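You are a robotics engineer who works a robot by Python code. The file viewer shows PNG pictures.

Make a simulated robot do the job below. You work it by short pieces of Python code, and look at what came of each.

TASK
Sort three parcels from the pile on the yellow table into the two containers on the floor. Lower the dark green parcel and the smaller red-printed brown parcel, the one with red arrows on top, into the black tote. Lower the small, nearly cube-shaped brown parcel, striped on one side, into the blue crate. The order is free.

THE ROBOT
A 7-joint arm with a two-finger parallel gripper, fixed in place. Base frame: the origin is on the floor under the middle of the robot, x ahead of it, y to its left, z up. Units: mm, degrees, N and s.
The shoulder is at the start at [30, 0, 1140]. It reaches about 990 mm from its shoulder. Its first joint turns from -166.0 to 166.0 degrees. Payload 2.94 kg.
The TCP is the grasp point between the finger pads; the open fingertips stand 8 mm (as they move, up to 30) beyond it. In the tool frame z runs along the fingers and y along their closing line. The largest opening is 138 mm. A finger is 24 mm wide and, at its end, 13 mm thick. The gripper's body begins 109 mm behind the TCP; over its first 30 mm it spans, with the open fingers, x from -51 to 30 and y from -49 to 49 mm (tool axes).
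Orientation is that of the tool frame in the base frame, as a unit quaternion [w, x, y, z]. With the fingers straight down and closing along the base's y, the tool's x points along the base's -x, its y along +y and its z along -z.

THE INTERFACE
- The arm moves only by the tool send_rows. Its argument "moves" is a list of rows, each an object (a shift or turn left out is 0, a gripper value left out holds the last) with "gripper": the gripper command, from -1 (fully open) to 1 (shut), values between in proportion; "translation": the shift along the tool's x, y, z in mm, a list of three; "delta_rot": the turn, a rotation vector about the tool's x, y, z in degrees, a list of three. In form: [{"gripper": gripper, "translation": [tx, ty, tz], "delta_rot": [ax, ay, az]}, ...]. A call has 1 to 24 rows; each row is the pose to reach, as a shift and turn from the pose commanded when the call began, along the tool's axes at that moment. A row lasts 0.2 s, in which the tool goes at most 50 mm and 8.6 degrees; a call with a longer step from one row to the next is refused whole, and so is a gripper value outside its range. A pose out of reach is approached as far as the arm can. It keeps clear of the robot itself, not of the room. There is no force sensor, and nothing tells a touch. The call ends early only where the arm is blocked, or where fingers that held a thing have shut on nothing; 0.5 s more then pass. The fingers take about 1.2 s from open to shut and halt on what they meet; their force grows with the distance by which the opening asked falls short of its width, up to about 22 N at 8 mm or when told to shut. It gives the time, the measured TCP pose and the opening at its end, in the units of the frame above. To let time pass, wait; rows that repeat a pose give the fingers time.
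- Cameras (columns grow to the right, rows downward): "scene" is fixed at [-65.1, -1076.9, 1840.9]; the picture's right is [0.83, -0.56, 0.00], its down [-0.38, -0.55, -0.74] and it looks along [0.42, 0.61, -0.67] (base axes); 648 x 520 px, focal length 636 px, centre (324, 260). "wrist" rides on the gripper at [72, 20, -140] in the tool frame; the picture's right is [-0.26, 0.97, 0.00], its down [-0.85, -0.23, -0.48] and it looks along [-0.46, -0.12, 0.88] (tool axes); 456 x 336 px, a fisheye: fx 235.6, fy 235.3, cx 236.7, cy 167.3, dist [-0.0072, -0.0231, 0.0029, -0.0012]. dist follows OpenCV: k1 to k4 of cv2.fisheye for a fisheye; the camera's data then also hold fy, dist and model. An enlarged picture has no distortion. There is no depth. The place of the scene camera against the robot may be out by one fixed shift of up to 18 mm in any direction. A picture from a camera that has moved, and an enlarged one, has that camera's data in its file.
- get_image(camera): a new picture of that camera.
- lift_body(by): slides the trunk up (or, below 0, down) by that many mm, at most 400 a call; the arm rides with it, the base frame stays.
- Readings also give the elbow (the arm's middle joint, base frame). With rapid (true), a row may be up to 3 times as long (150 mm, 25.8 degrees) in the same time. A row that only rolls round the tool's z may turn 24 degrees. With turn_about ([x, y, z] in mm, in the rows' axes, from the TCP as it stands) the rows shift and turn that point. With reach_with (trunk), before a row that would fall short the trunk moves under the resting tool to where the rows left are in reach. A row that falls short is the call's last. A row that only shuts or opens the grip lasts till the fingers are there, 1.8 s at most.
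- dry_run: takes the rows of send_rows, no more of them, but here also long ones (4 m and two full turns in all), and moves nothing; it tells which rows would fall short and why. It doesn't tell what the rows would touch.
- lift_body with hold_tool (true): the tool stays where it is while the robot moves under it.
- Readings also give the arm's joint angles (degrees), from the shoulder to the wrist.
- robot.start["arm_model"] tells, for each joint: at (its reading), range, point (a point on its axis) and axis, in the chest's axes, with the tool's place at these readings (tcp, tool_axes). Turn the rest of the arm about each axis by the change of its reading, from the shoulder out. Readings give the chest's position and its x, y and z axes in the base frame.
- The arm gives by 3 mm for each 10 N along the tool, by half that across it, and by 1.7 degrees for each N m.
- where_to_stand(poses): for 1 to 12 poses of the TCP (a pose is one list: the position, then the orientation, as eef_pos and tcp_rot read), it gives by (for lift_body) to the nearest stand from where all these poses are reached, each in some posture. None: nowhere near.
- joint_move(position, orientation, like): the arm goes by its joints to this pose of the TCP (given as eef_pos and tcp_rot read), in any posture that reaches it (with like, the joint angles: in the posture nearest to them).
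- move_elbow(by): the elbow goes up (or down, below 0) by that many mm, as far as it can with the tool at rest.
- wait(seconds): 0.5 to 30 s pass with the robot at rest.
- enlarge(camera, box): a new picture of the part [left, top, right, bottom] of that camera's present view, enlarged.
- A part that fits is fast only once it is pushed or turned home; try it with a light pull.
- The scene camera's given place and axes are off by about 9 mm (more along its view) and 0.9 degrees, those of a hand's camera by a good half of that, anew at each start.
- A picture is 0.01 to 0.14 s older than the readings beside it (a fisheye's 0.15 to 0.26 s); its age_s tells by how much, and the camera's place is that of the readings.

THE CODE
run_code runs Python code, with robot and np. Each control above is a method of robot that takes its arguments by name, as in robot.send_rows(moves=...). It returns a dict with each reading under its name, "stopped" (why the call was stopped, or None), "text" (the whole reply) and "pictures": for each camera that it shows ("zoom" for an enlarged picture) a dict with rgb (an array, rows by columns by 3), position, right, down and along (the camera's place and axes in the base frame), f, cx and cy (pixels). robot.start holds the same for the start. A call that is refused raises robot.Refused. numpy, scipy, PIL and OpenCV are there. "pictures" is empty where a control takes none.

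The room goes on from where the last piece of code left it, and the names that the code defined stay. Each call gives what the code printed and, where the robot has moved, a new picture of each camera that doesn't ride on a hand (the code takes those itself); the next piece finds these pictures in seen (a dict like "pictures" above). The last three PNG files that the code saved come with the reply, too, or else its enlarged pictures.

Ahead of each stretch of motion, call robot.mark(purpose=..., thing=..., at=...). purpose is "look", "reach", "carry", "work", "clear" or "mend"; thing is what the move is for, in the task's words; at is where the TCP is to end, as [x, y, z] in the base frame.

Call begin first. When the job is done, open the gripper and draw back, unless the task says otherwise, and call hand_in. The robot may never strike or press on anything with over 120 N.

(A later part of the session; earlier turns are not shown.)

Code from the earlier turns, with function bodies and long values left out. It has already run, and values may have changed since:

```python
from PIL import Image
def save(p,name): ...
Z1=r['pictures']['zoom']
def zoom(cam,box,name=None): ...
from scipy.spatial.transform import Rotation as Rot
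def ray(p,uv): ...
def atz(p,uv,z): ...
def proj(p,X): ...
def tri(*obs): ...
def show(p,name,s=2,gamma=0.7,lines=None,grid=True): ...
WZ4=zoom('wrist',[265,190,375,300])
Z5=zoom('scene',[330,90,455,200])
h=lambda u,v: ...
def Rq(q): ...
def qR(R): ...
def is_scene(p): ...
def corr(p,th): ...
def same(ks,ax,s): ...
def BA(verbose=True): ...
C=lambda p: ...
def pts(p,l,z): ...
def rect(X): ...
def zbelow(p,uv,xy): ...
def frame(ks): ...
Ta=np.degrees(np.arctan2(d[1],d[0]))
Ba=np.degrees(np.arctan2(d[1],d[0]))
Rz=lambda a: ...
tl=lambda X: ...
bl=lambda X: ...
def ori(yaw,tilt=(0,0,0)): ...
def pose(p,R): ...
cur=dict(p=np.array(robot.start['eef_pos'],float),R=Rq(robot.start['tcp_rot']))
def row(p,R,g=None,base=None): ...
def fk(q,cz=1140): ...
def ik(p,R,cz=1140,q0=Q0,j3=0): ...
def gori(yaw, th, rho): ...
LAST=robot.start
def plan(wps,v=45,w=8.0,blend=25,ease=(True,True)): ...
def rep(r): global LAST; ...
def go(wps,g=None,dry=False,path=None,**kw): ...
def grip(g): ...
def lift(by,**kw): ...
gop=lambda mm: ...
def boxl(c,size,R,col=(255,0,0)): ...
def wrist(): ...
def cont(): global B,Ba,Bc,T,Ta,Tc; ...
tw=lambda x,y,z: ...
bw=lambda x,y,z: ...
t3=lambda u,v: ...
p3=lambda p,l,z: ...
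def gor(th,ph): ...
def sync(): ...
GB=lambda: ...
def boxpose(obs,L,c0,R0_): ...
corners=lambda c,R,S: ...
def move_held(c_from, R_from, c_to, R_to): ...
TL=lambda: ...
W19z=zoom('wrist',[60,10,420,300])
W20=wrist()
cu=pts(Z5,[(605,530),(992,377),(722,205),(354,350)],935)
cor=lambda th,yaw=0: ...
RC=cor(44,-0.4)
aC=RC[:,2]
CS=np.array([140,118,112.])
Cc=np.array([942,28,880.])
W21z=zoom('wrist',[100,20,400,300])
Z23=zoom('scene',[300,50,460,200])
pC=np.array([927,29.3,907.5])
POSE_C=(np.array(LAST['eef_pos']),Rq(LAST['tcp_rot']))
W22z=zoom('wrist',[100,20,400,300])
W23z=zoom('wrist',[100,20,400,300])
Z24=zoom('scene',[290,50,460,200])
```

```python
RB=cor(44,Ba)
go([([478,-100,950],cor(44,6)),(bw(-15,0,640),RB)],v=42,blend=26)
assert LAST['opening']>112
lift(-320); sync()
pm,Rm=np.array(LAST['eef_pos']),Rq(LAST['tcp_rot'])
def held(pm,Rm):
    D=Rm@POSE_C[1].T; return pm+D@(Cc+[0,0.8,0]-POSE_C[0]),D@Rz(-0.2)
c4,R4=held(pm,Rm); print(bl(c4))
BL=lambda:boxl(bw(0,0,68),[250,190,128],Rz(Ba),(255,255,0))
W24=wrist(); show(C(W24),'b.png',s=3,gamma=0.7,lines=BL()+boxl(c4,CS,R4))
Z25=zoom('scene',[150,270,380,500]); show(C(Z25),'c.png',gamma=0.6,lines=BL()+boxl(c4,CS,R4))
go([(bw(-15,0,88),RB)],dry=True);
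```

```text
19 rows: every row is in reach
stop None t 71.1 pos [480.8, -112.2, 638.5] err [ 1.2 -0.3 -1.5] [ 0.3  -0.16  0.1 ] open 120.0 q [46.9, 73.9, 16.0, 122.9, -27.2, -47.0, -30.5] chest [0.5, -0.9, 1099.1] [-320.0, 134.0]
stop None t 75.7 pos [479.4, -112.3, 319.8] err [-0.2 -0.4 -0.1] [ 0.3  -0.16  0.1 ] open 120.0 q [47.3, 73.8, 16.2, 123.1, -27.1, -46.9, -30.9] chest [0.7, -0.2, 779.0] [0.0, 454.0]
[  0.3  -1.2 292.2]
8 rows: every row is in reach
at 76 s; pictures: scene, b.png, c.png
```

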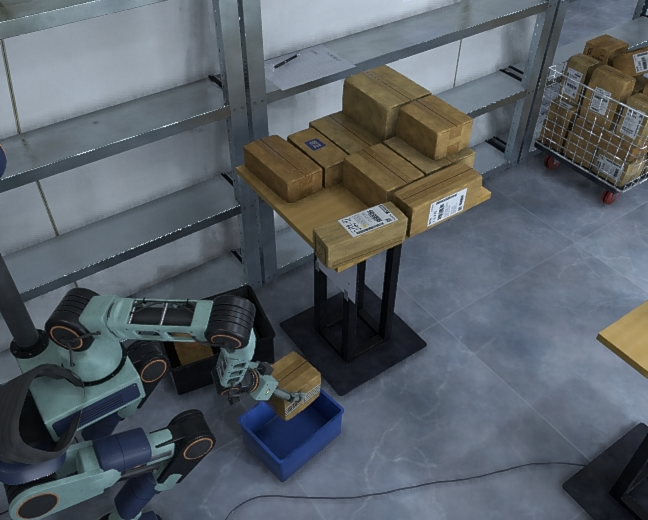

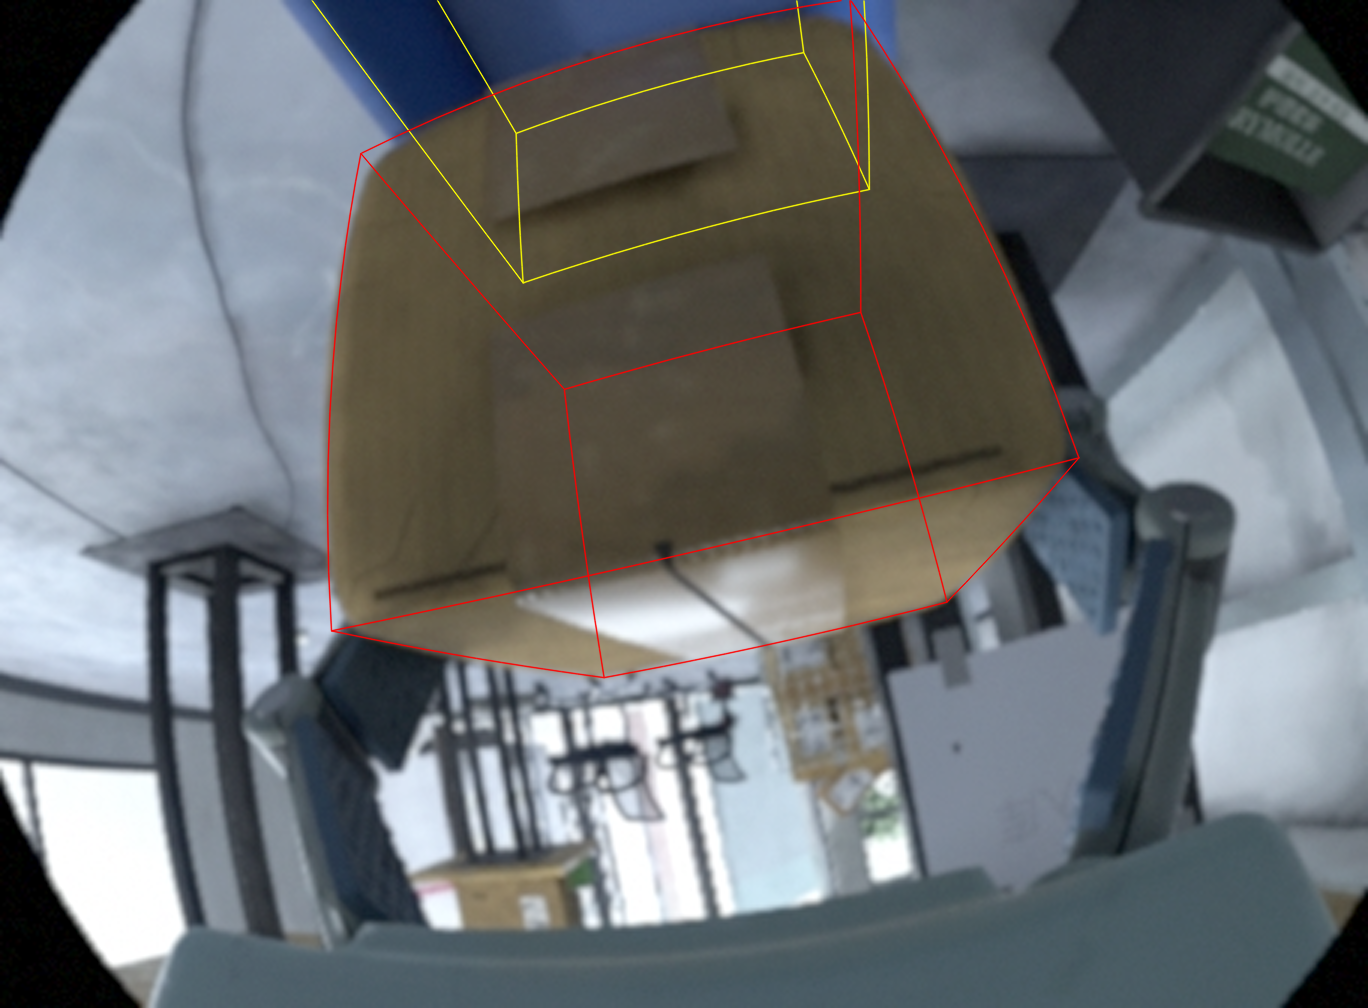

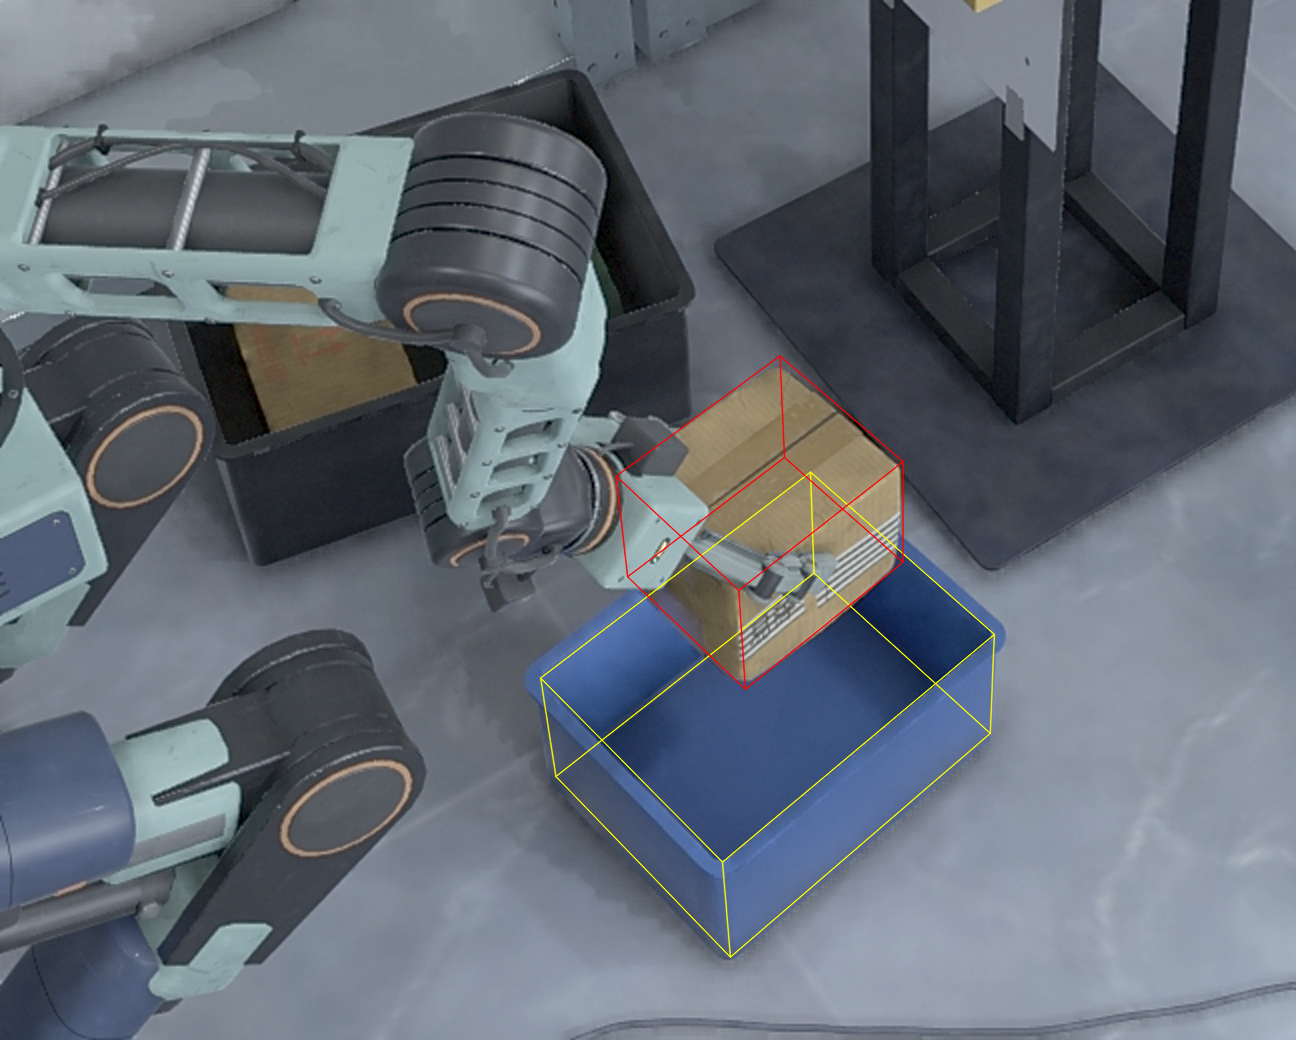

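```python
go([(bw(-15,1.0,87.5),RB)],v=34)
pm,Rm=np.array(LAST['eef_pos']),Rq(LAST['tcp_rot']); c4,R4=held(pm,Rm); print(bl(c4))
W25=wrist(); show(C(W25),'b.png',s=3,gamma=0.7,lines=BL()+boxl(c4,CS,R4))
Z26=zoom('scene',[170,330,360,500]); show(C(Z26),'c.png',gamma=0.6,lines=BL())
```

```text
10 rows: every row is in reach
stop None t 78.0 pos [478.0, -110.7, 90.0] err [-1.4  0.2  2.5] [ 0.11 -0.17  0.27] open 120.0 q [44.6, 110.0, 12.8, 83.0, -37.9, -44.3, -25.7] chest [-0.4, 0.6, 780.0] [0.0, 454.0]
[-0.9  0.6 62.4]
at 78 s; pictures: scene, b.png, c.png
```

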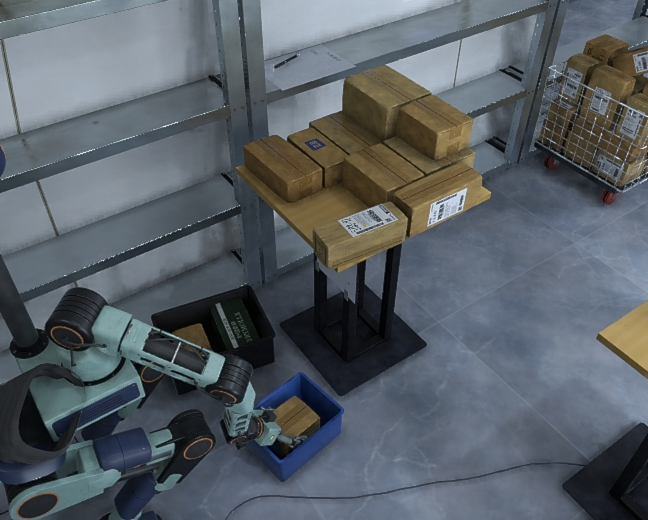

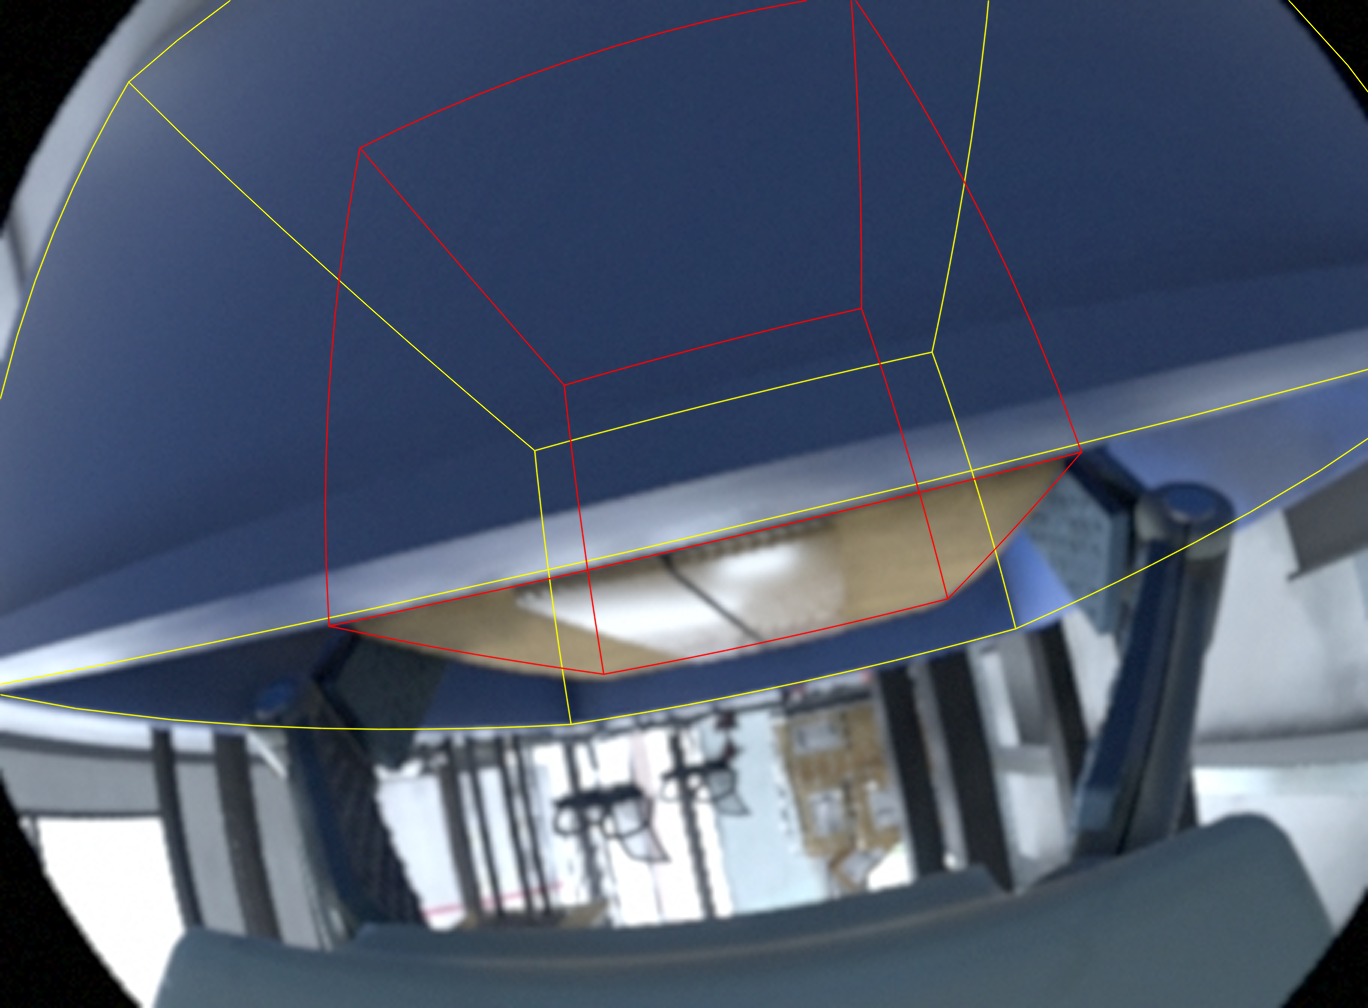

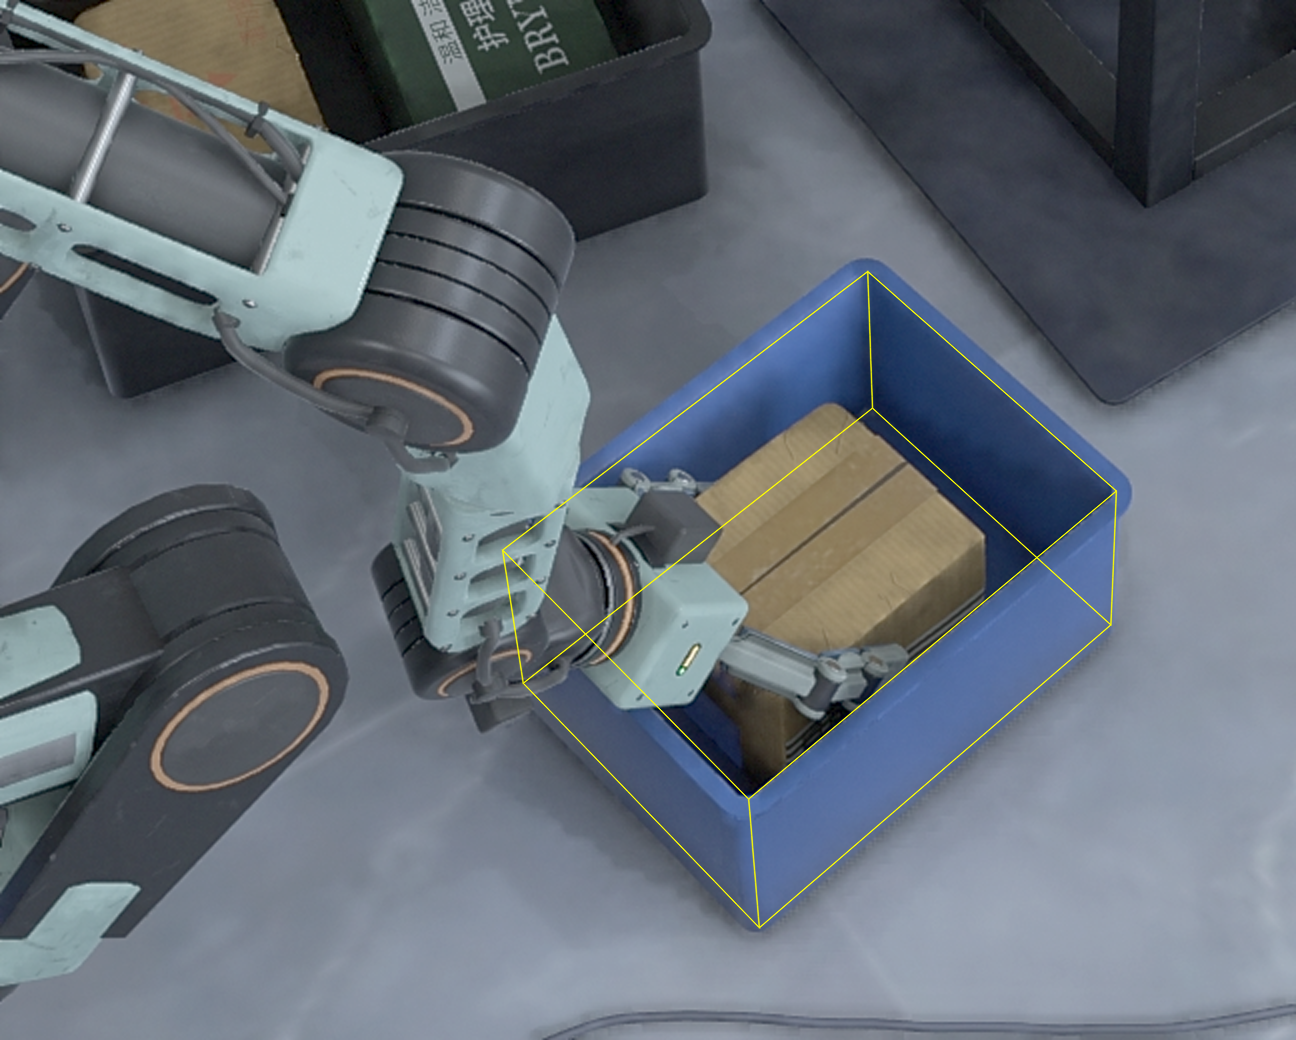

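```python
pe=bw(-15,1,380)
robot.mark(purpose='clear',thing='small cube-shaped striped brown parcel',at=[float(v) for v in pe])
grip(gop(131))
go([(bw(-15,1,200),RB),(pe,cor(25,Ba))],g=lambda i,n:gop(131) if i<4 else -1,v=42)
Z27=zoom('scene',[130,260,400,500]); show(Z27,'a.png',gamma=0.6)
Z28=zoom('scene',[220,50,500,290])
Image.fromarray(np.hstack([Z1['rgb'],Z28['rgb']])).save('b.png')
W26=zoom('wrist',[90,0,456,170]); show(W26,'c.png',s=2,gamma=0.6)
```

```text
stop None t 78.7 pos [478.2, -111.8, 87.0] err [-1.2 -0.9 -0.5] [-0.25  0.06 -0.11] open 130.3 q [44.3, 110.4, 12.8, 82.4, -37.2, -44.2, -26.0] chest [-0.1, 0.6, 779.5] [0.0, 454.0]
10 rows: every row is in reach
stop None t 79.3 pos [477.5, -112.3, 117.4] err [  -1.9   -1.4 -262.6] [  2.59 -18.62  -0.07] open 130.3 q [44.5, 105.6, 12.6, 89.3, -34.9, -45.9, -27.8] chest [-0.1, 0.6, 779.6] [0.0, 454.0]
at 79 s; pictures: scene, a.png, b.png, c.png
```

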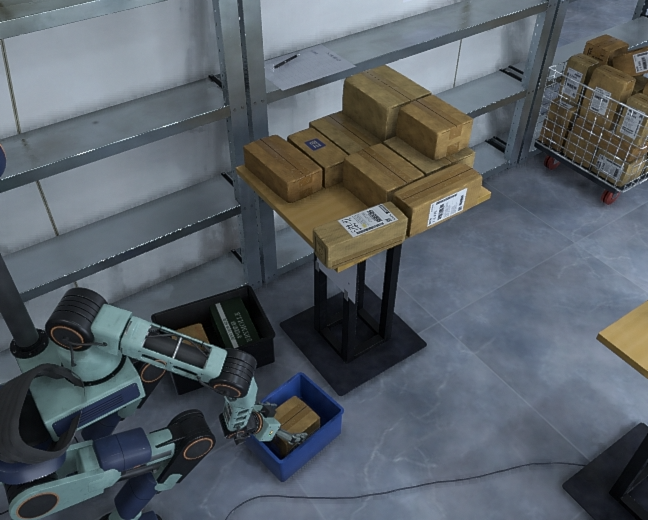

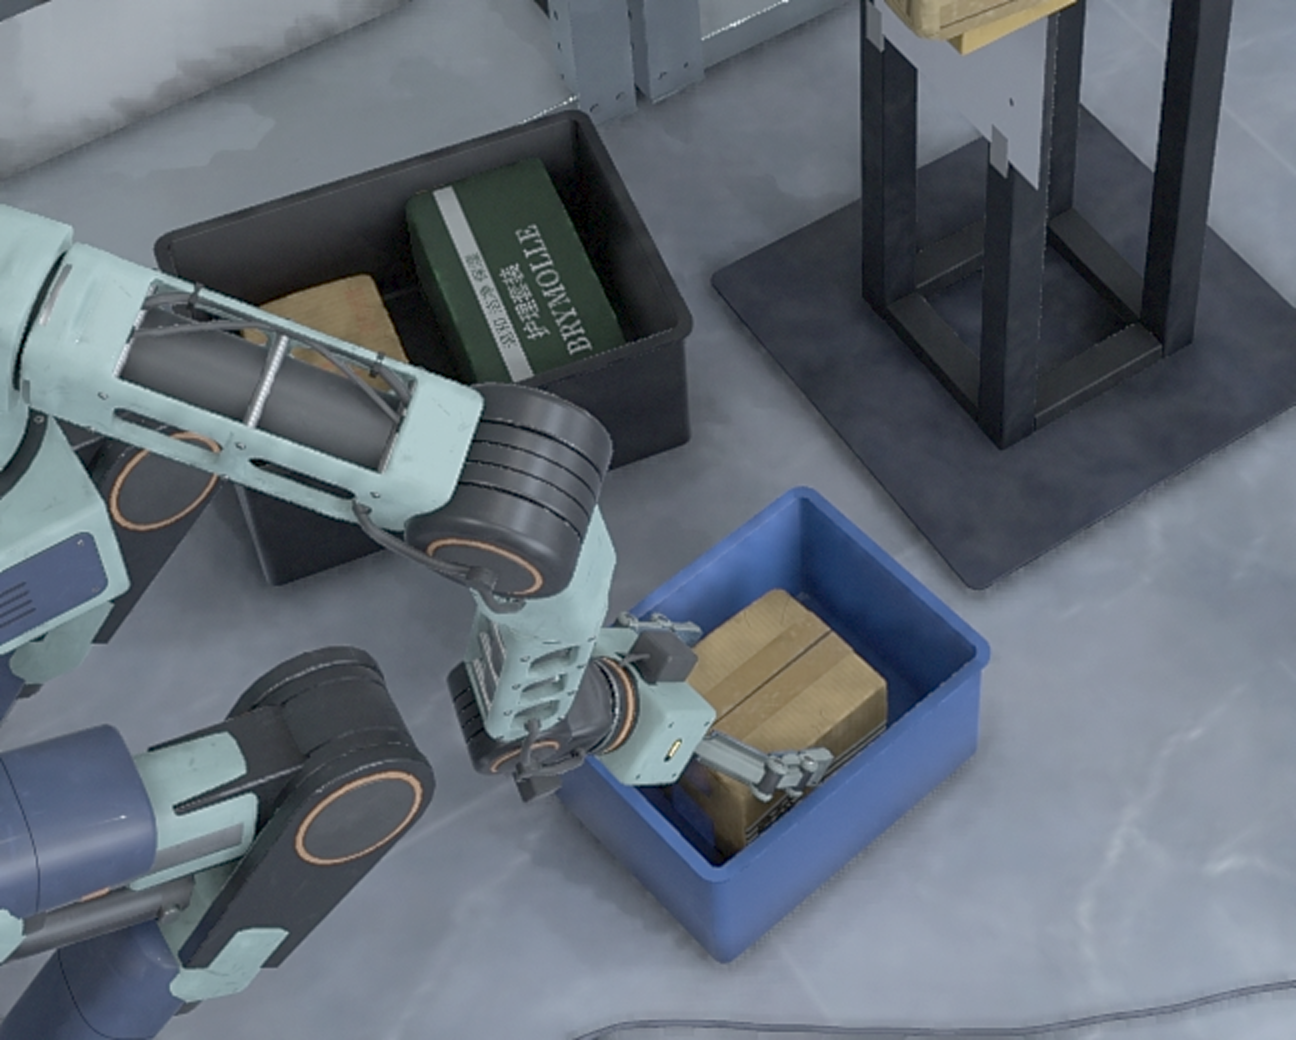

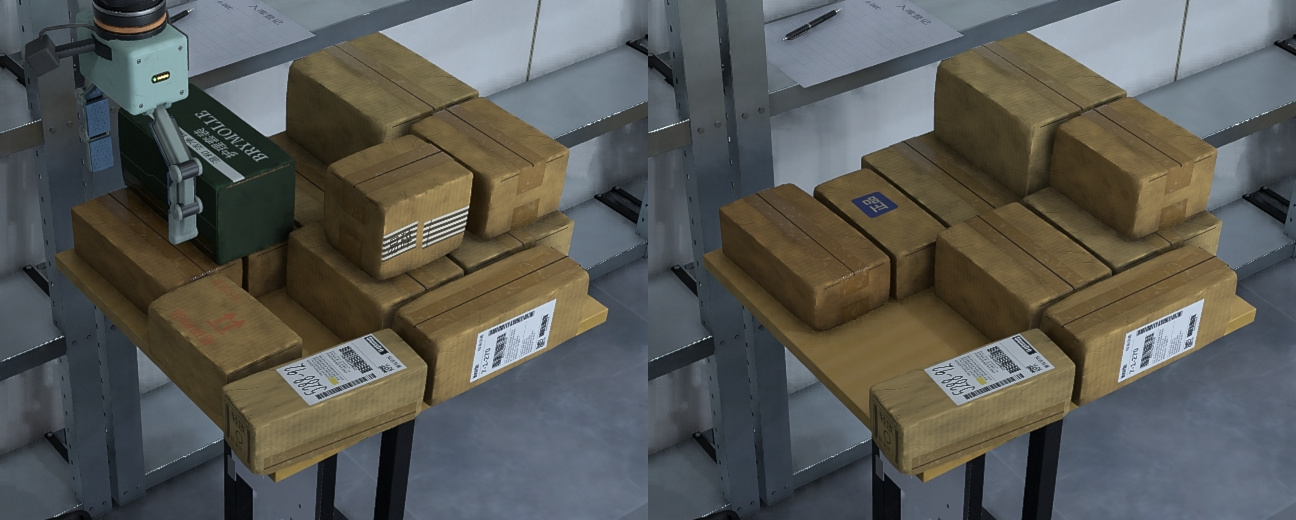

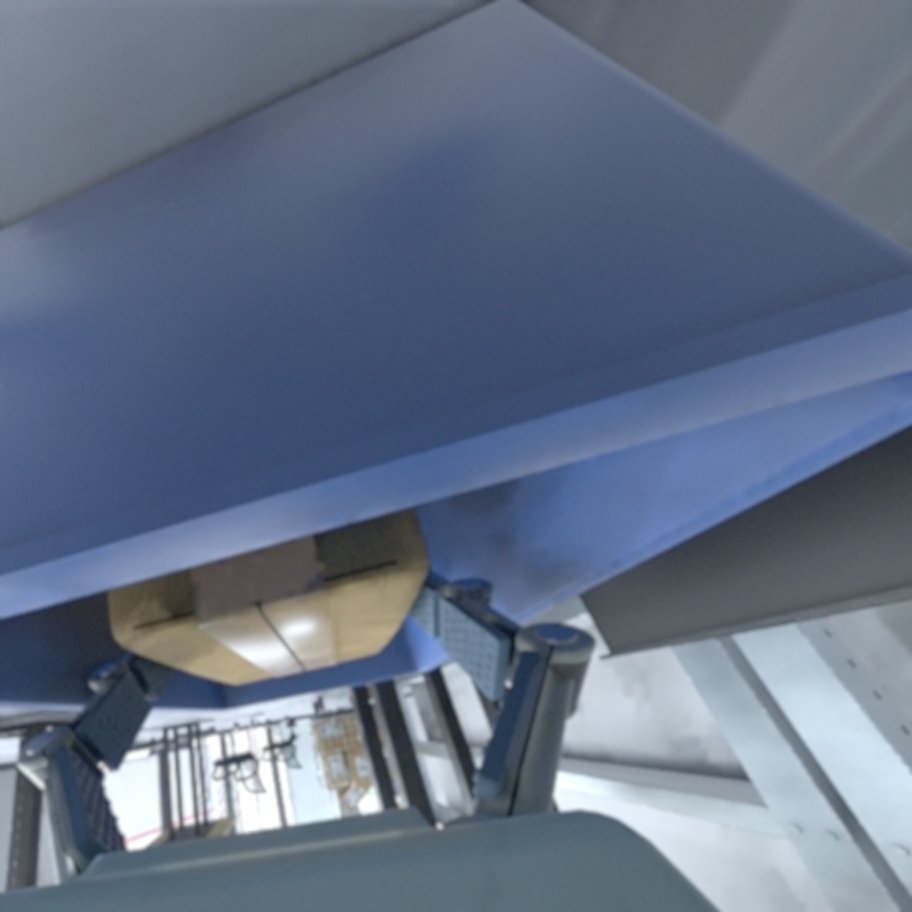

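```python
print(LAST['text']); sync()
pl=go([(bw(5,1,175),cor(37,Ba)),(bw(-5,1,380),cor(15,Ba))],v=42,dry=True)
for p,R in pl[:5]: print(bl(p),(p-272*R[:,2]).round(),'cam',bl(p+R@[72,20,-140]))
```

```text
time_s: 79.3
eef_pos: [477.5, -112.3, 117.4]
tcp_rot: [0.372, -0.07, 0.925, 0.026]
opening: 130.3
joint angles: [44.5, 105.6, 12.6, 89.3, -34.9, -45.9, -27.8]
elbow: [276.8, -230.4, 650.3]
out of reach, approached as far as the arm can: row 2 (row 2: the arm would meet the robot's body; short by 12.0 mm and 0.0 degrees)
joints allow a turn about the tool's z of: [60.0, -170.0]
trunk travel left (down, up): [0.0, 454.0]
chest position: [-0.1, 0.6, 779.6]
chest axes: [[1.0, 0.0, 0.0], [0.0, 1.0, 0.0], [0.0, 0.0, 1.0]]
9 rows: every row is in reach
[-11.6   0.2 132. ] [ 303. -138.  334.] cam [-158.8   20.6  187.6]
[ -2.5   0.6 159.9] [ 323. -135.  372.] cam [-146.3   20.8  223.8]
[  2.9   1.  198.5] [ 345. -131.  423.] cam [-135.8   21.   273.1]
[  1.9   1.  237.5] [ 361. -129.  472.] cam [-130.9   21.   322.1]
[  0.    1.  276.6] [ 376. -127.  521.] cam [-126.2   21.   370.6]
at 79 s; pictures: scene
```

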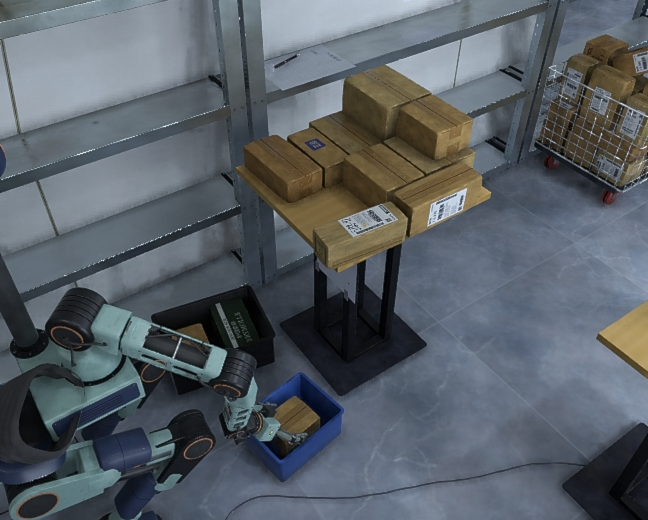

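```python
pe=bw(5,1,380)
robot.mark(purpose='clear',thing='small cube-shaped striped brown parcel',at=[float(v) for v in pe])
r=go([(bw(8,1,172),cor(36,Ba)),(pe,cor(15,Ba))],v=42,blend=15,g=lambda i,n:gop(131) if i<3 else -1)
print(r['text'])
Z27=zoom('scene',[130,260,400,500]); show(C(Z27),'a.png',gamma=0.6,lines=BL()+TL())
W26=wrist(); show(W26,'c.png',s=2,gamma=0.6)
```

```text
9 rows: every row is in reach
stop None t 81.6 pos [500.9, -105.2, 384.0] err [1.7 2.7 4. ] [ 0.17 -0.21 -0.2 ] open 137.6 q [24.4, 51.9, 9.2, 115.4, -3.6, -0.3, -24.3] chest [-0.1, 0.6, 779.6] [0.0, 454.0]
time_s: 81.6
eef_pos: [500.9, -105.2, 384.0]
tcp_rot: [0.132, -0.073, 0.988, 0.011]
opening: 137.6
joint angles: [24.4, 51.9, 9.2, 115.4, -3.6, -0.3, -24.3]
elbow: [309.2, -119.5, 976.7]
joints allow a turn about the tool's z of: [360.0, -300.0]
trunk travel left (down, up): [0.0, 454.0]
chest position: [-0.1, 0.6, 779.6]
chest axes: [[1.0, 0.0, 0.0], [0.0, 1.0, 0.0], [0.0, 0.0, 1.0]]
at 82 s; pictures: scene, a.png, c.png
```

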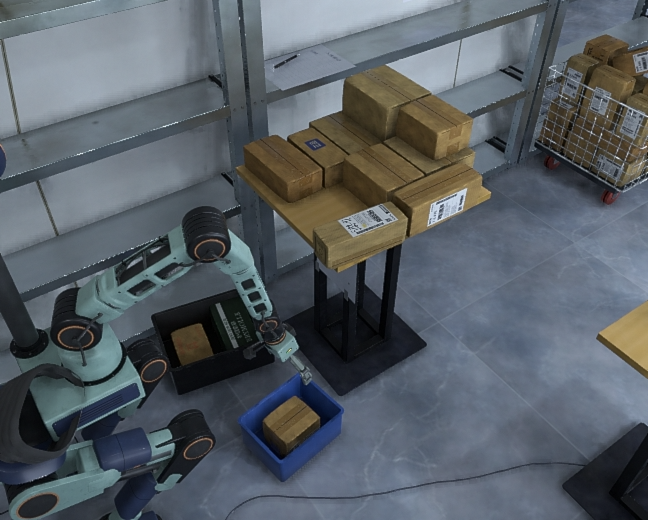

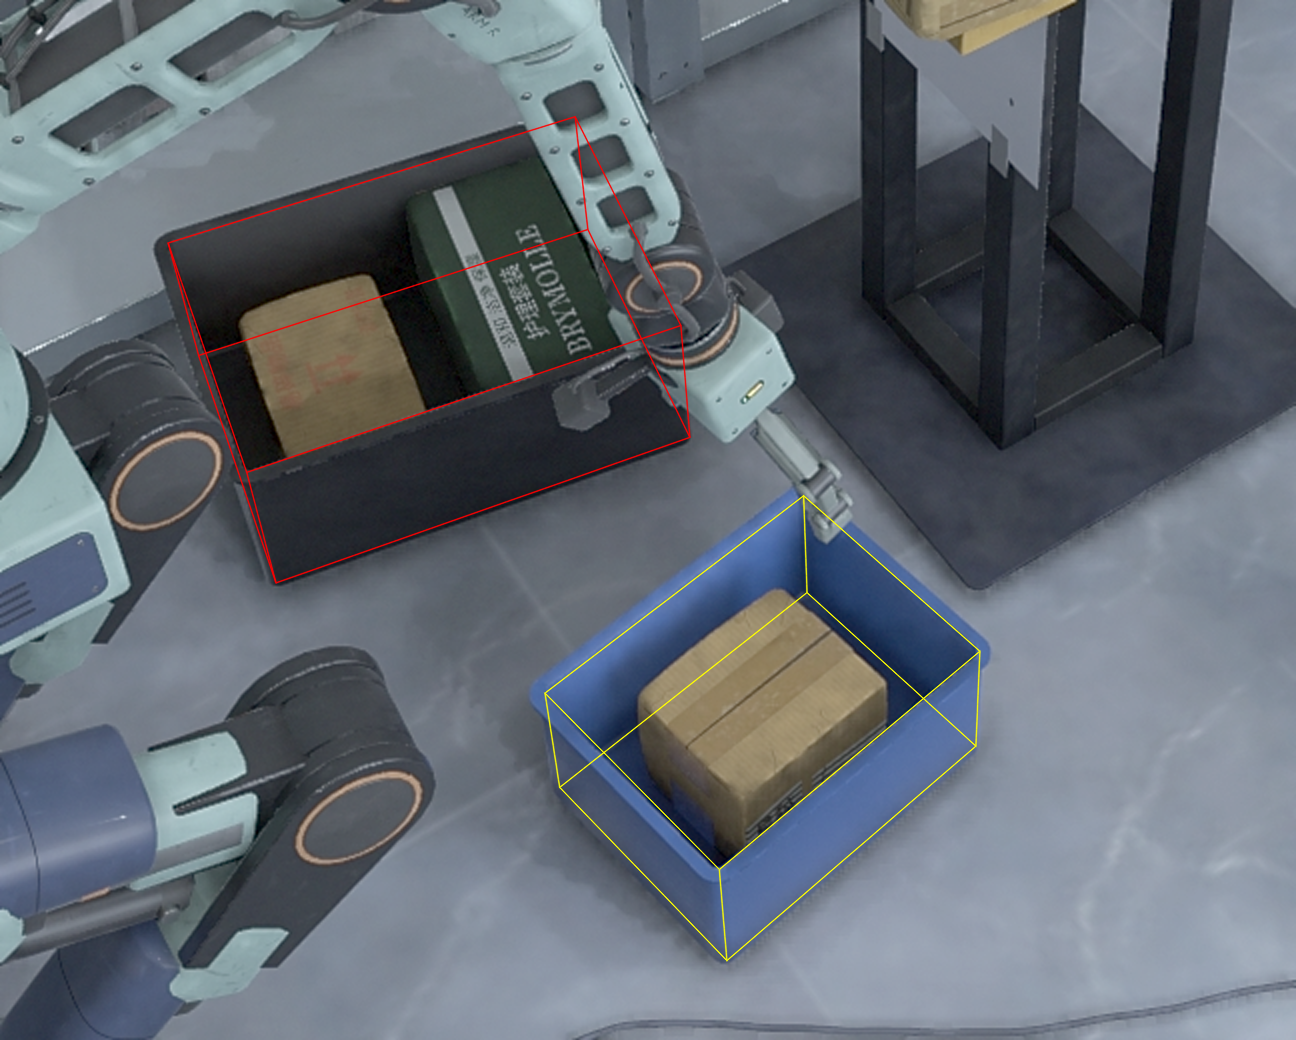

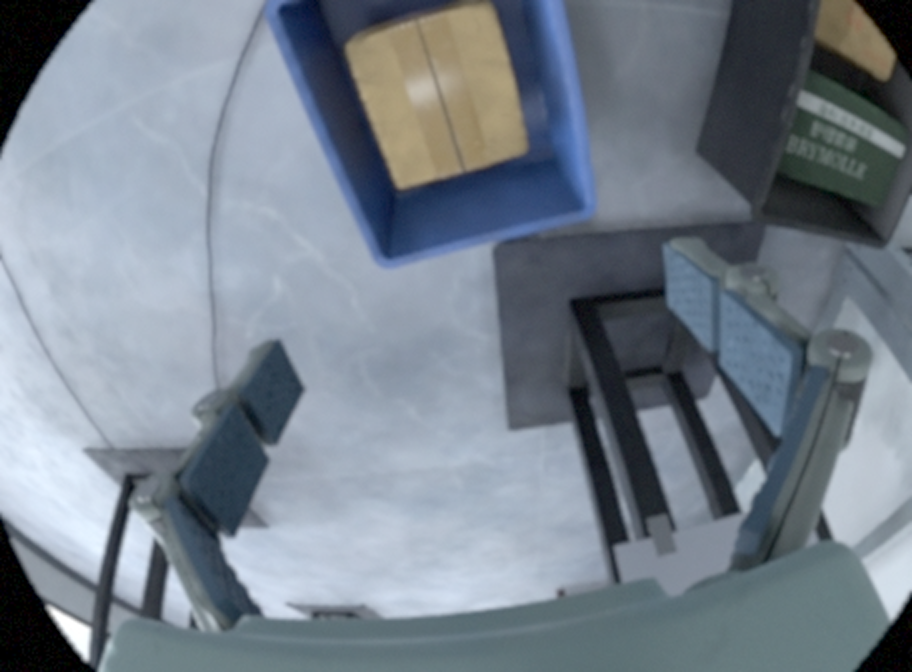

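Request:
hand_in()

```text
Handed in.
```

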